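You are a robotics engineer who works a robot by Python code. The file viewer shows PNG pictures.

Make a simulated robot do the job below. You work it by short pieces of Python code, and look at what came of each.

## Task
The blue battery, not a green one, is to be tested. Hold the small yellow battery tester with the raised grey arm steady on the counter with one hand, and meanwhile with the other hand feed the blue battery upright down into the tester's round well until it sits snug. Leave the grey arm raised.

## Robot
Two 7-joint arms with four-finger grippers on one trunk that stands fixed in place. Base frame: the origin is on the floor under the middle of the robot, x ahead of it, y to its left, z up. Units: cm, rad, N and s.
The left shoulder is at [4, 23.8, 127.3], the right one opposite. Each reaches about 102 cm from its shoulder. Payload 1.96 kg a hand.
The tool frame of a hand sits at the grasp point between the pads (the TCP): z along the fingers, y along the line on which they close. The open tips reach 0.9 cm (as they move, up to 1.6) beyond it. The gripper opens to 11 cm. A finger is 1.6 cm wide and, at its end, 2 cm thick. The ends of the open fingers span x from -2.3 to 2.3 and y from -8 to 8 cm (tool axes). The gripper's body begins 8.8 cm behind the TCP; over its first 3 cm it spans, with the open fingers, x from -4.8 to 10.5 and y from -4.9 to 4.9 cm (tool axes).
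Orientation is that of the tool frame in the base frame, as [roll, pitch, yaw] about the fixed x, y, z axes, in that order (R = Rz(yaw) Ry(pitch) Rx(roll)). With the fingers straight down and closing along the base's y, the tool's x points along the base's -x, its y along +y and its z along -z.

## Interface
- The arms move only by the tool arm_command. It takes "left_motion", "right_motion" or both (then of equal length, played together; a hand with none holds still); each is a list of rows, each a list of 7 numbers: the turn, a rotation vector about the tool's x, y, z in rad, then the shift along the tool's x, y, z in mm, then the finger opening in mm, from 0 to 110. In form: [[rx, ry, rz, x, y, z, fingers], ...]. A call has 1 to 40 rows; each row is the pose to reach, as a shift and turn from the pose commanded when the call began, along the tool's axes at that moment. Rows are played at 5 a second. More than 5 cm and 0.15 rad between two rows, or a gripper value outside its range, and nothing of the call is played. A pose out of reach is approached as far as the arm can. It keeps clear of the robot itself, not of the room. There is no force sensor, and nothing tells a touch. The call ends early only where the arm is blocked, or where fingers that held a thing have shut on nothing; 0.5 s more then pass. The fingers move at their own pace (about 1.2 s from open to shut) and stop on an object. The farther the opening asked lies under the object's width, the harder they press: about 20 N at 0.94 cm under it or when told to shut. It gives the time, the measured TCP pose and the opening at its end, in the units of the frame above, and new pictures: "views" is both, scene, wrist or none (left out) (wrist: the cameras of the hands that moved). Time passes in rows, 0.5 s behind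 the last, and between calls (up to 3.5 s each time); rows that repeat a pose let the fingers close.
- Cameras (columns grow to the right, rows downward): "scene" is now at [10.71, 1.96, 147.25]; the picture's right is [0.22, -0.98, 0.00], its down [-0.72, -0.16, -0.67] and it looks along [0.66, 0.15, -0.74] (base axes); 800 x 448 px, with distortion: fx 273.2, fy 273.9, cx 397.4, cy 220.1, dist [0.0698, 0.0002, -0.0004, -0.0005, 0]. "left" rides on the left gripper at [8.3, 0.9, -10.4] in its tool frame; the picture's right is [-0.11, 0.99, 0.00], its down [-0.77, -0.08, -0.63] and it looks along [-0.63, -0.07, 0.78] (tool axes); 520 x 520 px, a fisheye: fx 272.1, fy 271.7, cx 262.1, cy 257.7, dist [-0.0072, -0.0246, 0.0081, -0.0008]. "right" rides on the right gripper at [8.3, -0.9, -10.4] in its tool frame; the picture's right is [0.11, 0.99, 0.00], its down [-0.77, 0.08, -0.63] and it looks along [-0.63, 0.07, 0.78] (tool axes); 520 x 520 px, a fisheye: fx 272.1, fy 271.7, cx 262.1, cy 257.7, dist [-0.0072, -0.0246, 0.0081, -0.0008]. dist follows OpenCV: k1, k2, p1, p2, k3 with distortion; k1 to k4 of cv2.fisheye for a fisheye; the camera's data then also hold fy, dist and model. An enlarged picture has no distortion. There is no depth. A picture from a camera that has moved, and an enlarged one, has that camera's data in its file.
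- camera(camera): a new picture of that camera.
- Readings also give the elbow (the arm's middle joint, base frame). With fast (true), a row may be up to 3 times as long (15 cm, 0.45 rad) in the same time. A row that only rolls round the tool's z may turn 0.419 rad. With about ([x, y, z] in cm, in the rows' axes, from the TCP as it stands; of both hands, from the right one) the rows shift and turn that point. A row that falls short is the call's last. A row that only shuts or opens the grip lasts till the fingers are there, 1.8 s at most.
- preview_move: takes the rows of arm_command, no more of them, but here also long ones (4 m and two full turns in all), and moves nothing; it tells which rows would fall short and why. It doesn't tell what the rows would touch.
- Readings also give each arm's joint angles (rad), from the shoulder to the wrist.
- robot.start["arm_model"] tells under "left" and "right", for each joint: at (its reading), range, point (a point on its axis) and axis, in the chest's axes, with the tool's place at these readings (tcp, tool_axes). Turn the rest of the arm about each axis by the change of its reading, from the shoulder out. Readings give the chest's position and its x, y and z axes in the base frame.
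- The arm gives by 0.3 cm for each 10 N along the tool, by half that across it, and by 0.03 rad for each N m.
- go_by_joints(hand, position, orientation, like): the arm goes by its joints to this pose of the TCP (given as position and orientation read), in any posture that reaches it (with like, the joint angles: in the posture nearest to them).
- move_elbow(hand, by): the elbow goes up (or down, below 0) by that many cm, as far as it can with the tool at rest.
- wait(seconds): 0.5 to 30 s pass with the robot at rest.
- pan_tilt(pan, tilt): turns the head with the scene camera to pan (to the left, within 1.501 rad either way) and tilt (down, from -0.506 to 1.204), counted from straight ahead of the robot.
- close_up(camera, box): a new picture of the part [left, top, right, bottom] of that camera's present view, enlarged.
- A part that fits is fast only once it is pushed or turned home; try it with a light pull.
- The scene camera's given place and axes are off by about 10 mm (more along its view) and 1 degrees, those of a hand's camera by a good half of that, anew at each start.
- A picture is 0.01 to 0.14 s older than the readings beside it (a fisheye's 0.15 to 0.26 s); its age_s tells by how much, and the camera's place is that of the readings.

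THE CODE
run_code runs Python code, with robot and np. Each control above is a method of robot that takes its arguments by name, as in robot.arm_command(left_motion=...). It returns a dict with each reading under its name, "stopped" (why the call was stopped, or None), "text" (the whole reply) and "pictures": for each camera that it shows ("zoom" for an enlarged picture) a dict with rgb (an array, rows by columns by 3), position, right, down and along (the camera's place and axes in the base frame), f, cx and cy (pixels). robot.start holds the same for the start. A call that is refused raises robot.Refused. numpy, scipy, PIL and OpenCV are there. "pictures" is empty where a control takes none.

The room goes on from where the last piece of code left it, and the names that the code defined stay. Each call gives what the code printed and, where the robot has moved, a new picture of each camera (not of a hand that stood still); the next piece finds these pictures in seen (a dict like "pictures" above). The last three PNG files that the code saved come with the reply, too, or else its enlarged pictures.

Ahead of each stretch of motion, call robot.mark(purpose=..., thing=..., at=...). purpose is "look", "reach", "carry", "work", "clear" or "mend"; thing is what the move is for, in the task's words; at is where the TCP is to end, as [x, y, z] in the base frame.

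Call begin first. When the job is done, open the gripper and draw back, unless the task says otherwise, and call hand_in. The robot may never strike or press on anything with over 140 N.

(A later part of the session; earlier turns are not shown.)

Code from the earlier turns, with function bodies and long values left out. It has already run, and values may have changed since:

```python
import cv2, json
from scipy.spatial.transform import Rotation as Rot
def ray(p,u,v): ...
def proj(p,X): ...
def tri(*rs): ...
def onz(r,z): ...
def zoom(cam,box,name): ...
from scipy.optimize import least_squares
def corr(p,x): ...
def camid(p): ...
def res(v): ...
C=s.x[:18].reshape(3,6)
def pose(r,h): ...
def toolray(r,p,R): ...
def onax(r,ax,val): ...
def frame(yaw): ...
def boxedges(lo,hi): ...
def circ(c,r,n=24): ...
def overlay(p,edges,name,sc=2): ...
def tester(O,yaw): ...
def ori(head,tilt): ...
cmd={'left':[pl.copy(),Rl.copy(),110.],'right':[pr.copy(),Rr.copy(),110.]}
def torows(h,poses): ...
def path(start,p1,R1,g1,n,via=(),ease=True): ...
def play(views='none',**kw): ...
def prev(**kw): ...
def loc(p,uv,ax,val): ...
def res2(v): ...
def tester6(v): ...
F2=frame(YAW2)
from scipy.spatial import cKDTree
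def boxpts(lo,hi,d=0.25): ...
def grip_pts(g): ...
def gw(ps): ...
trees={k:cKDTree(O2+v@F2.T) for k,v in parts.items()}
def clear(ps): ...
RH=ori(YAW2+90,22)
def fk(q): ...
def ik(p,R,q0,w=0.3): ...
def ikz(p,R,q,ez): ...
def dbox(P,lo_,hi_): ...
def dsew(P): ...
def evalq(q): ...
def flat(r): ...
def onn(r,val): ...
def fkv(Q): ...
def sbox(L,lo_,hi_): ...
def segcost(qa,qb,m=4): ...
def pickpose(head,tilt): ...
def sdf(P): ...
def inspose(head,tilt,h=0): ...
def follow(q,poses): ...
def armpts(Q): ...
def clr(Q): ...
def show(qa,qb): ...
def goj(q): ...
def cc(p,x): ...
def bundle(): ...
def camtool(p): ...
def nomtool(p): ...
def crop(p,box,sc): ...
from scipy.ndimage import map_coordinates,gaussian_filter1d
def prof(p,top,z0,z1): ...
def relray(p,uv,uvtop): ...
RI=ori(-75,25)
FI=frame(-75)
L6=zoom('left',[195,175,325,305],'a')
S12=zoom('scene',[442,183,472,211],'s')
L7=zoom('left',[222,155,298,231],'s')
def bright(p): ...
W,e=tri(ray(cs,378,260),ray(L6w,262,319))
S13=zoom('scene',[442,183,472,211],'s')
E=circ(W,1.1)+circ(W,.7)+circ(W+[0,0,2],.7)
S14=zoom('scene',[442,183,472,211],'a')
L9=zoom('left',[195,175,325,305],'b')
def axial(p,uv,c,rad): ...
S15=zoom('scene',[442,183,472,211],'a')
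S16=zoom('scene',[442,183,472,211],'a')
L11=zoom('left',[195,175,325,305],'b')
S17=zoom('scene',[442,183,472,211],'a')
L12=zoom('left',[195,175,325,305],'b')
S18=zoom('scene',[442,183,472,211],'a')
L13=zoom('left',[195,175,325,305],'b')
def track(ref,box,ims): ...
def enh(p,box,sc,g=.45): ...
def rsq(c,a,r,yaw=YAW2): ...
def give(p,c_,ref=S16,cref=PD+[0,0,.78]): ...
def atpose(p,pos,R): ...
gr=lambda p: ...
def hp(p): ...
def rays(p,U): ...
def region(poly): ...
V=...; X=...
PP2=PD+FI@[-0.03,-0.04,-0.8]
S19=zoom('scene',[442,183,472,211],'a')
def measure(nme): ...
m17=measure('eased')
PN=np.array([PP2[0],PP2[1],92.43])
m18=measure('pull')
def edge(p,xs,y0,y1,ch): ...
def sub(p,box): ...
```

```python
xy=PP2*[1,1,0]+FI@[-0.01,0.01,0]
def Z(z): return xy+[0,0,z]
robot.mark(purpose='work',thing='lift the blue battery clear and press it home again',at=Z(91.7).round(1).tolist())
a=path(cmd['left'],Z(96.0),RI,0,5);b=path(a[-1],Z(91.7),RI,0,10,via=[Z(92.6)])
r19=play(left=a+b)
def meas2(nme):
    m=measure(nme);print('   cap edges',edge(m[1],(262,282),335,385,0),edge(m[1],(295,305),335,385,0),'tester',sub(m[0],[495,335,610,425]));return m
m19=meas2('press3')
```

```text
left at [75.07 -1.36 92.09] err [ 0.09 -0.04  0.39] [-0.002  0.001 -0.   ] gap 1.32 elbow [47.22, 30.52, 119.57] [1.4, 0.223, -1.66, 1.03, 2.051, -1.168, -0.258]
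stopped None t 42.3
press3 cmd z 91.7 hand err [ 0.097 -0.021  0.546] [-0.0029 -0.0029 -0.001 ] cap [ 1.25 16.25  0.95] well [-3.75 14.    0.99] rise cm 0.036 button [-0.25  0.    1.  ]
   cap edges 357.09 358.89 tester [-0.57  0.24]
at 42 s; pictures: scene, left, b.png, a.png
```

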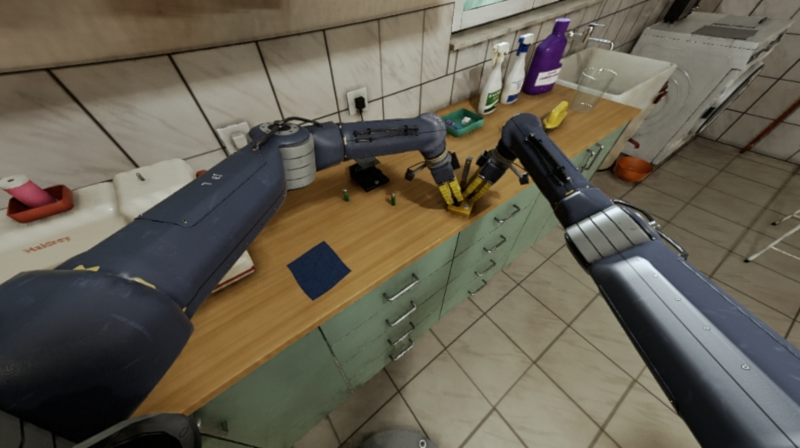

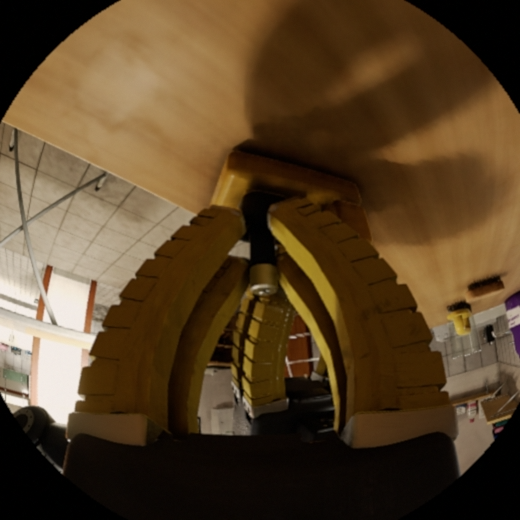

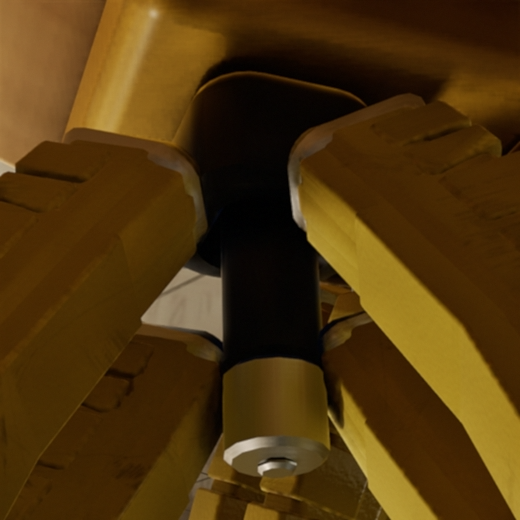

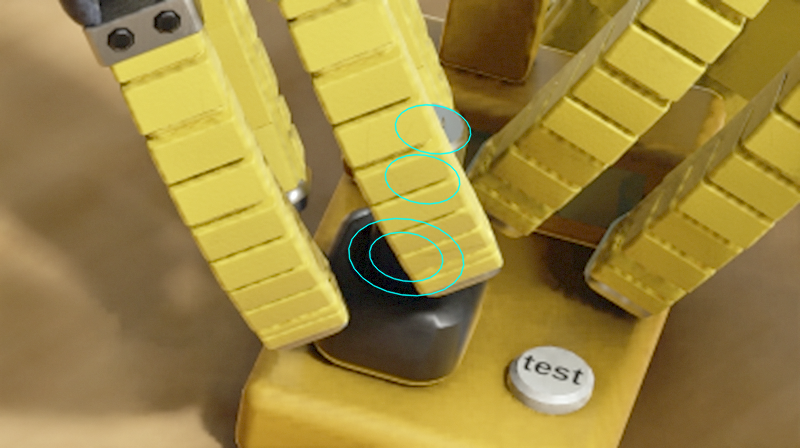

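```python
robot.mark(purpose='work',thing='light pull on the blue battery',at=Z(92.34).round(1).tolist())
r20=play(left=path(cmd['left'],Z(92.34),RI,0,5))
m20=meas2('pull3')
```

```text
left at [74.92 -1.36 92.21] err [-0.06 -0.04 -0.13] [0.002 0.003 0.002] gap 1.23 elbow [47.01, 30.3, 119.82] [1.405, 0.223, -1.662, 1.033, 2.053, -1.176, -0.25]
stopped None t 43.7
pull3 cmd z 92.34 hand err [ 0.096 -0.063  0.035] [-0.0002 -0.0001 -0.0002] cap [-0.25 11.5   0.97] well [-2.    5.75  1.  ] rise cm 0.093 button [0.25 0.   1.  ]
   cap edges 352.85 354.98 tester [0.03 0.21]
at 44 s; pictures: scene, b.png, a.png
```

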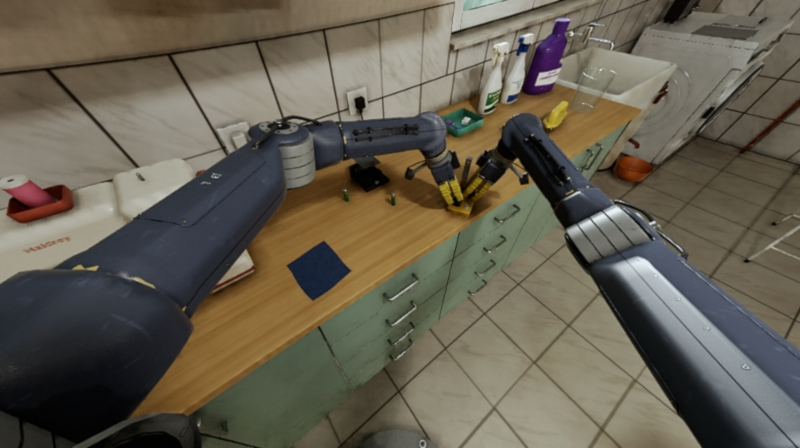

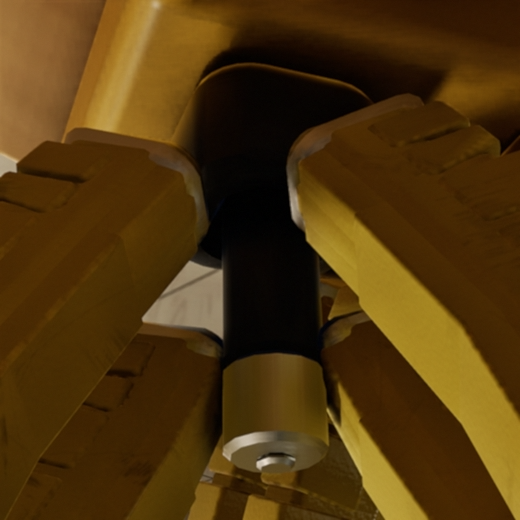

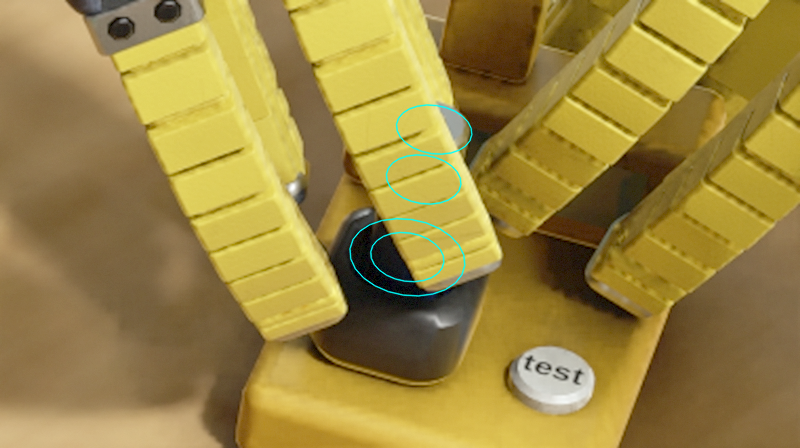

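```python
robot.mark(purpose='work',thing='light pull on the blue battery',at=Z(92.38).round(1).tolist())
r21=play(left=path(cmd['left'],Z(92.38),RI,0,1))
m21=meas2('pull4')
```

```text
left at [74.93 -1.39 92.34] err [-0.05 -0.07 -0.04] [0.002 0.003 0.002] gap 1.23 elbow [47.3, 30.65, 120.01] [1.405, 0.225, -1.662, 1.035, 2.053, -1.176, -0.248]
stopped None t 44.0
pull4 cmd z 92.38 hand err [0.089 0.023 0.055] [-0.0006 -0.0009 -0.0005] cap [ 0.   11.25  0.97] well [-2.5  7.   1. ] rise cm 0.069 button [ 0.   -0.25  1.  ]
   cap edges 352.78 354.9 tester [-0.11  0.21]
at 44 s; pictures: scene, b.png, a.png
```

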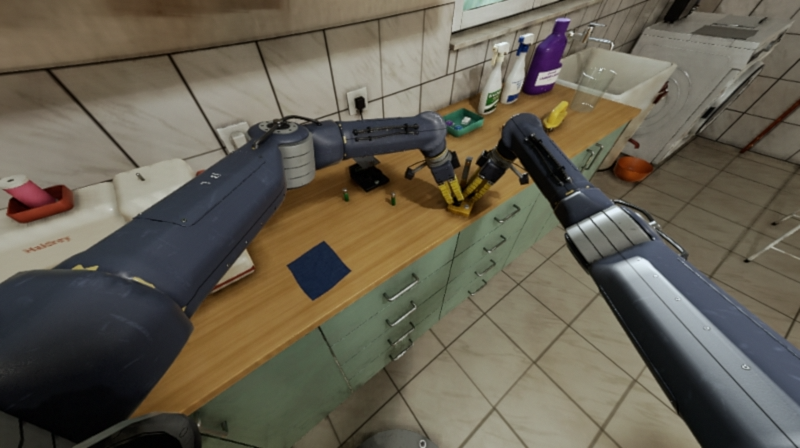

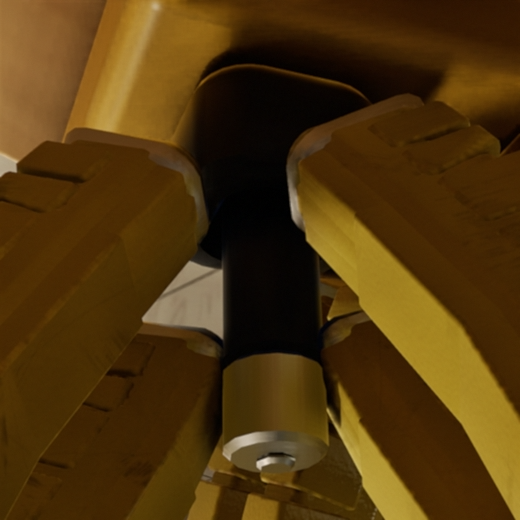

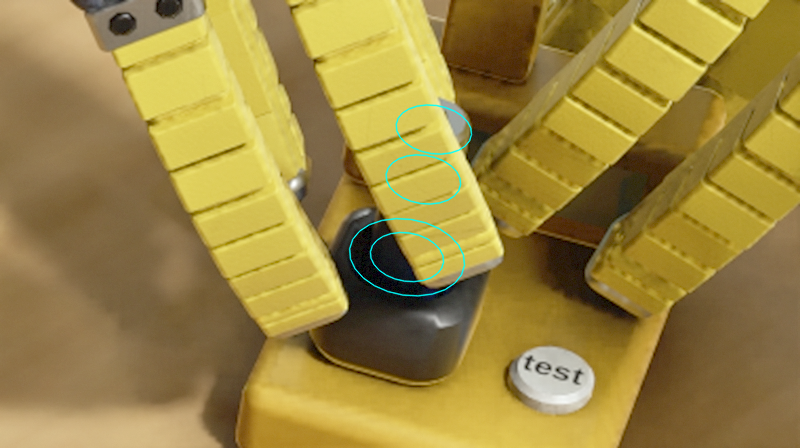

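```python
Le=m17[1];pe=atpose(Le,np.array([PP2[0],PP2[1],92.25])+[.111,.048,.098]+[-.33,.1,.08],RI)
im=gaussian_filter1d(Le['rgb'].astype(float)[:,255:285].mean((1,2)),1.5);print('rim profile',im[180:215:2].round(1))
print('foot',axial(pe,(268,133.5),W,-.68),'rim near',axial(pe,(265,195),W,-1.1),'collar foot',axial(pe,(265,72),W,-1.58),'top face',axial(pe,(275,458),W,0))
print('hover: rim',axial(L7,(262,167),W,-1.1),'collar foot',axial(L7,(262,4),W,-1.58),'disc',axial(L7,(260,183),W,.52))
arc=[(90+x/3,y/3) for x,y in [(402,521),(425,536),(460,546),(500,551),(540,549),(575,538),(606,526)]]
for z in (88.8,88.5):
    P=np.array([onz(ray(L7,*a),z) for a in arc]);print(z,np.linalg.norm((P-W)[:,:2],axis=1).round(2))
T=zoom('scene',[420,135,520,222],'a')
```

```text
rim profile [3.5 3.1 2.7 2.1 1.8 1.7 1.5 1.1 0.9 0.9 0.8 0.8 0.8 0.8 0.8 0.9 1.1 1.1]
foot 88.72 rim near 90.11 collar foot 88.29 top face 93.68
hover: rim 90.14 collar foot 88.55 disc 88.84
88.8 [0.53 0.55 0.56 0.57 0.6  0.59 0.61]
88.5 [0.8  0.85 0.87 0.9  0.92 0.9  0.89]
at 44 s; pictures: a.png
```

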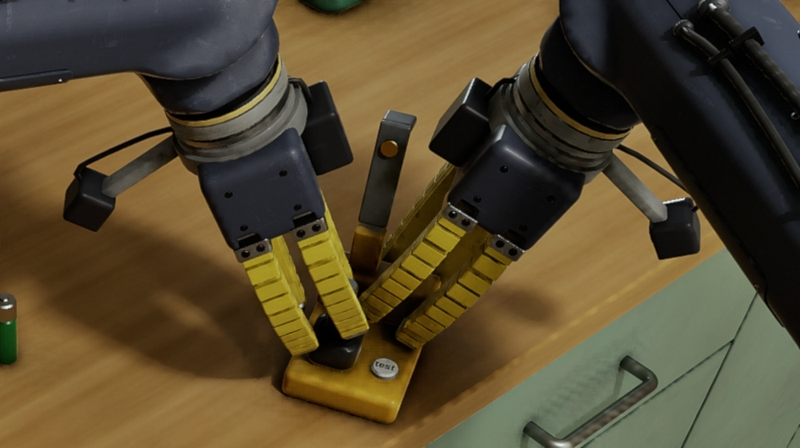

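```python
for g in (13,22,25): print(g,clear([Z(92.25)+[.1,.05,.1],RI,g]))
robot.mark(purpose='work',thing='press the blue battery home in the well',at=Z(91.2).round(1).tolist())
a=path(cmd['left'],Z(94.8),RI,0,4);b=path(a[-1],Z(91.15),RI,0,9,via=[Z(92.2)]);c_=path(b[-1],Z(92.1),RI,0,3)
r22=play(left=a+b+c_)
robot.mark(purpose='clear',thing='blue battery',at=Z(92.1).round(1).tolist())
r23=play(left=[[Z(92.1),RI,22]])
S20=zoom('scene',[432,175,488,218],'a');L15=zoom('left',[195,175,325,305],'b');overlay(bright(L15),[],'b',1)
```

```text
13 {'base': 2.14, 'disp': 1.78, 'post': 0.93, 'well': 0.92, 'btn': 3.42, 'arm': 1.44, 'righthand': 0.73}
22 {'base': 2.28, 'disp': 1.48, 'post': 0.75, 'well': 1.06, 'btn': 3.46, 'arm': 1.29, 'righthand': 0.98}
25 {'base': 2.35, 'disp': 1.4, 'post': 0.7, 'well': 1.11, 'btn': 3.49, 'arm': 1.24, 'righthand': 1.1}
left at [74.92 -1.46 92.16] err [-0.06 -0.14  0.06] [-0.001  0.     0.003] gap 1.27 elbow [47.45, 30.53, 119.5] [1.403, 0.222, -1.665, 1.03, 2.054, -1.171, -0.255]
stopped None t 47.5
left at [74.92 -1.46 92.16] err [-0.06 -0.14  0.06] [-0.001  0.     0.003] gap 2.43 elbow [47.45, 30.53, 119.5] [1.405, 0.222, -1.665, 1.03, 2.056, -1.171, -0.255]
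stopped None t 48.5
at 49 s; pictures: scene, left, a.png, b.png
```

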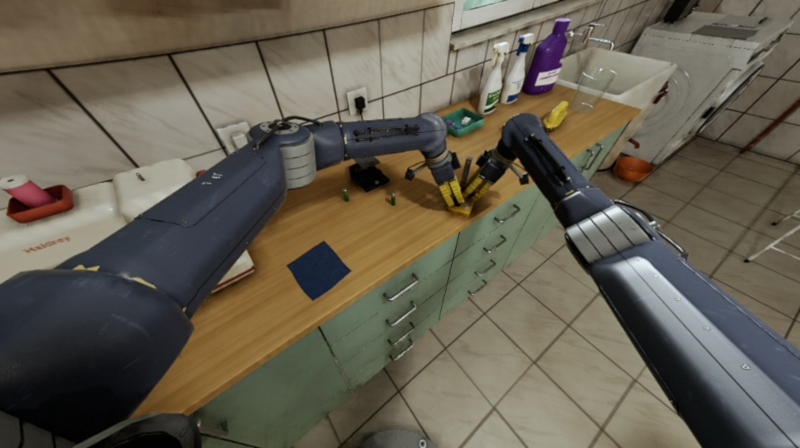

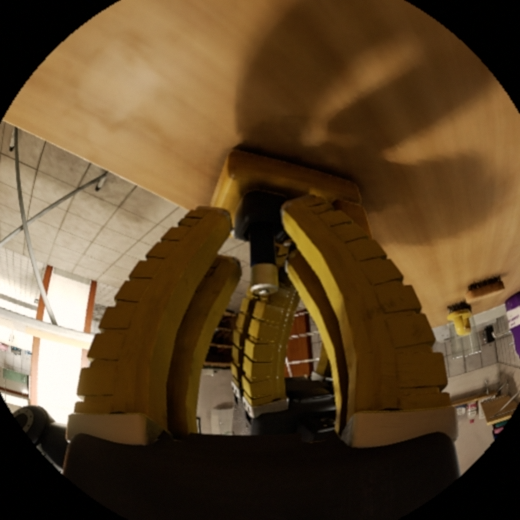

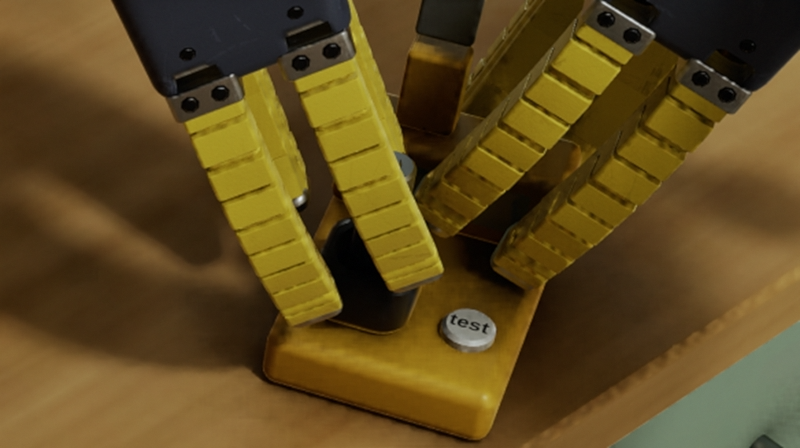

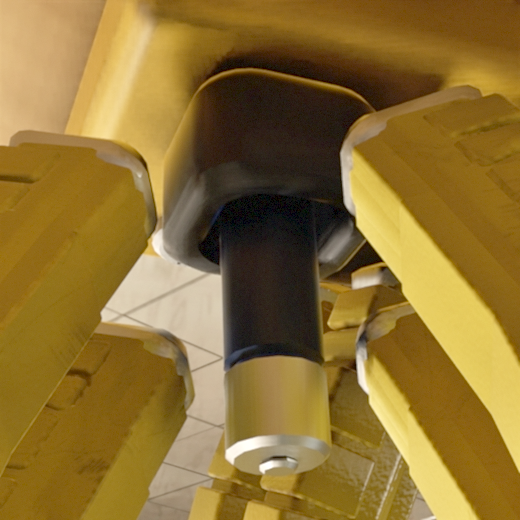

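```python
PE=cmd['left'][0]-13*RI[:,2]-2*FI[:,0]
P6=path(cmd['left'],PE,RI,22,8)
for ps,g in zip(P6,(22,22,22,22,30,42,52,60)): ps[2]=g
Q,Er=follow(np.array(r23['left_joint angles']),P6);c=clr(Q)[0];print({k:v.min().round(1) for k,v in c.items()},[min(clear(ps).values()) for ps in P6])
assert c['sew'].min()>3 and c['cab'].min()>2 and min(min(clear(ps).values()) for ps in P6)>.6
robot.mark(purpose='clear',thing='blue battery',at=PE.round(1).tolist())
r24=play(left=P6)
S21=zoom('scene',[442,183,472,211],'a');overlay(bright(corr(S21,C[0])),circ(W,1.1)+circ(W+[0,0,3.25],.7),'b',1)
L16=zoom('left',[200,75,330,205],'c')
```

```text
{'sew': np.float64(9.4), 'cab': np.float64(9.4), 'cnt': np.float64(5.0), 'self': np.float64(6.9)} [1.19, 2.0, 3.39, 4.92, 6.18, 7.21, 8.16, 8.82]
left at [ 73.01   5.88 103.92] err [-0.03 -0.03  0.04] [ 0.001 -0.001  0.001] gap 6.11 elbow [45.64, 39.16, 127.04] [1.573, 0.426, -1.656, 1.288, 2.161, -1.295, -0.141]
stopped None t 50.6
at 51 s; pictures: scene, left, a.png, b.png, c.png
```

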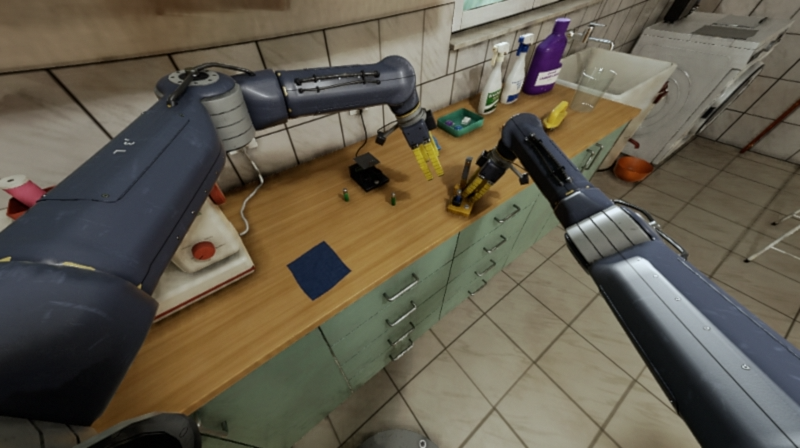

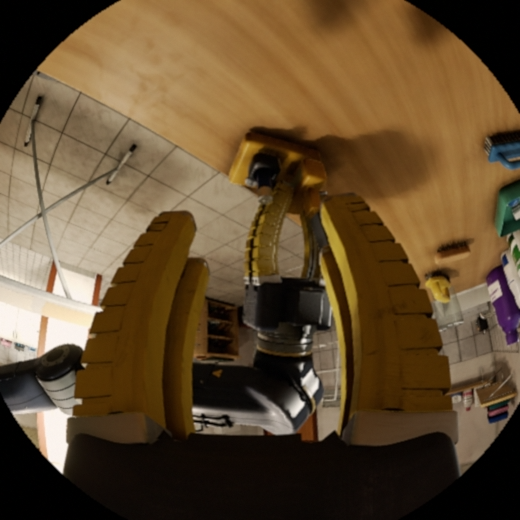

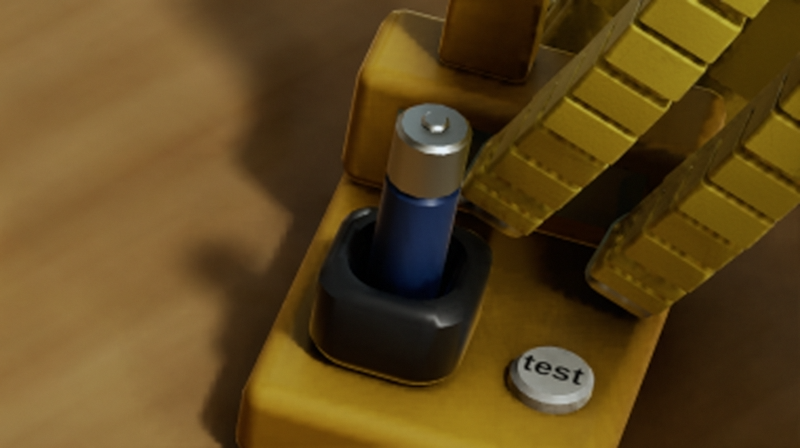

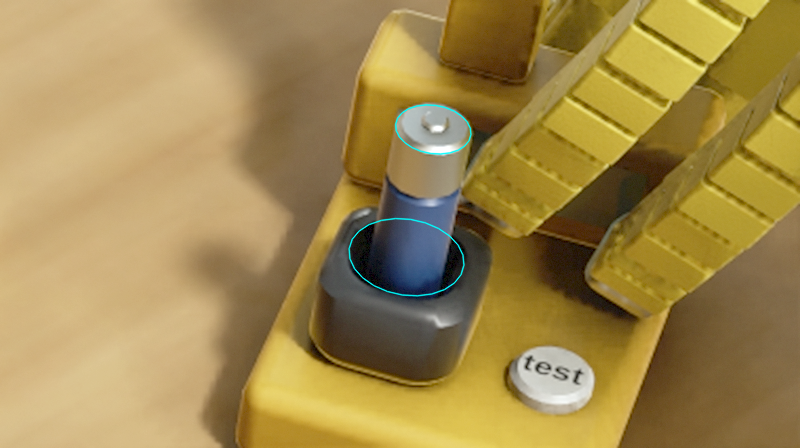

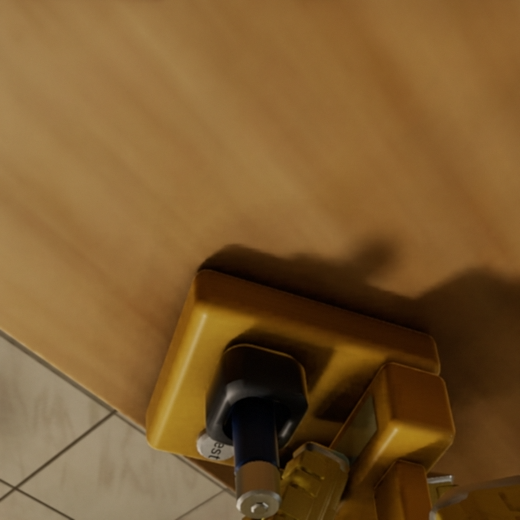

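```python
trees.pop('righthand')
trees['battery']=cKDTree(np.array([a for z in np.arange(89,93.6,.2) for a,b in circ([75.6,-2.65,z],.72)]))
PR=cmd['right'][0]-12*RH[:,2]-3*F2[:,1]
P7=[[cmd['right'][0],RH,28]]+path(cmd['right'],PR,RH,28,8)
for ps,g in zip(P7,(28,28,28,28,30,38,48,56,60)): ps[2]=g
for ps in P7[:5]: print(clear(ps))
assert min(clear(ps)['battery'] for ps in P7)>.4
robot.mark(purpose='clear',thing='yellow battery tester',at=PR.round(1).tolist())
r25=play(right=P7)
S22=zoom('scene',[420,145,505,220],'a')
R5=zoom('right',[200,70,350,220],'b')
S23=zoom('scene',[0,90,560,320],'c')
```

```text
{'base': 0.19, 'disp': 0.2, 'post': 0.72, 'well': 0.11, 'btn': 1.09, 'arm': 1.54, 'battery': 0.67}
{'base': 0.98, 'disp': 0.18, 'post': 0.89, 'well': 0.6, 'btn': 1.54, 'arm': 2.03, 'battery': 1.05}
{'base': 2.46, 'disp': 0.59, 'post': 1.63, 'well': 2.0, 'btn': 2.65, 'arm': 2.37, 'battery': 1.76}
{'base': 4.44, 'disp': 2.34, 'post': 2.74, 'well': 3.96, 'btn': 4.45, 'arm': 2.84, 'battery': 2.73}
{'base': 6.69, 'disp': 4.36, 'post': 4.45, 'well': 6.24, 'btn': 6.61, 'arm': 4.02, 'battery': 4.3}
right at [ 78.5  -14.16 101.73] err [ 0.15 -0.08  0.3 ] [ 0.003 -0.006 -0.005] gap 6.16 elbow [45.2, -33.93, 114.51] [1.215, 0.288, -0.785, 0.97, 1.843, -1.998, -0.216]
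stopped None t 53.4
at 53 s; pictures: scene, right, a.png, b.png, c.png
```

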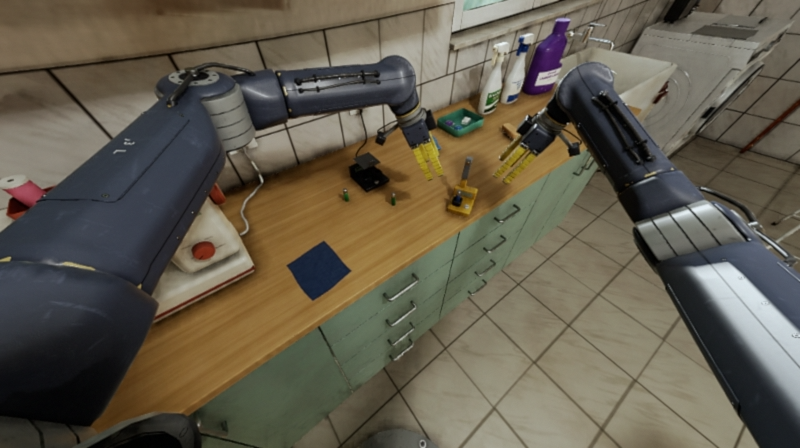

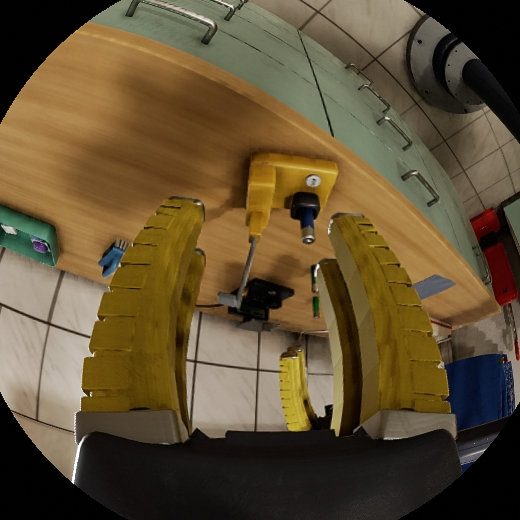

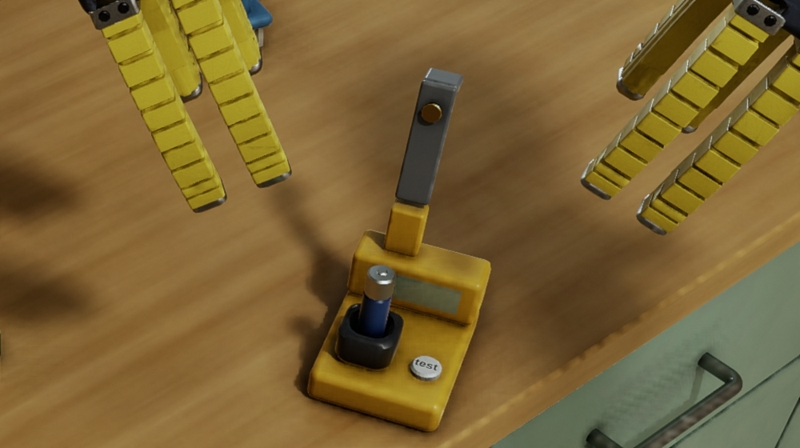

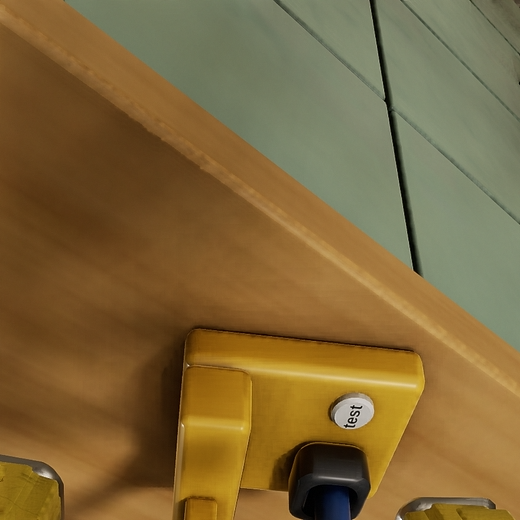

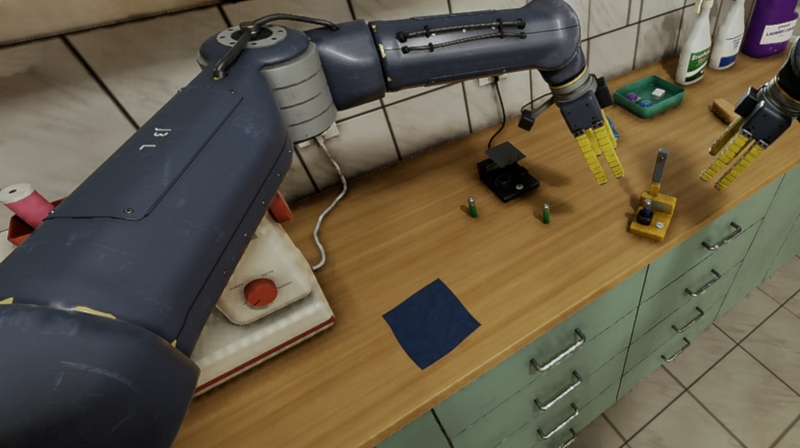

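Request:
hand_in()

```text
Handed in.
```

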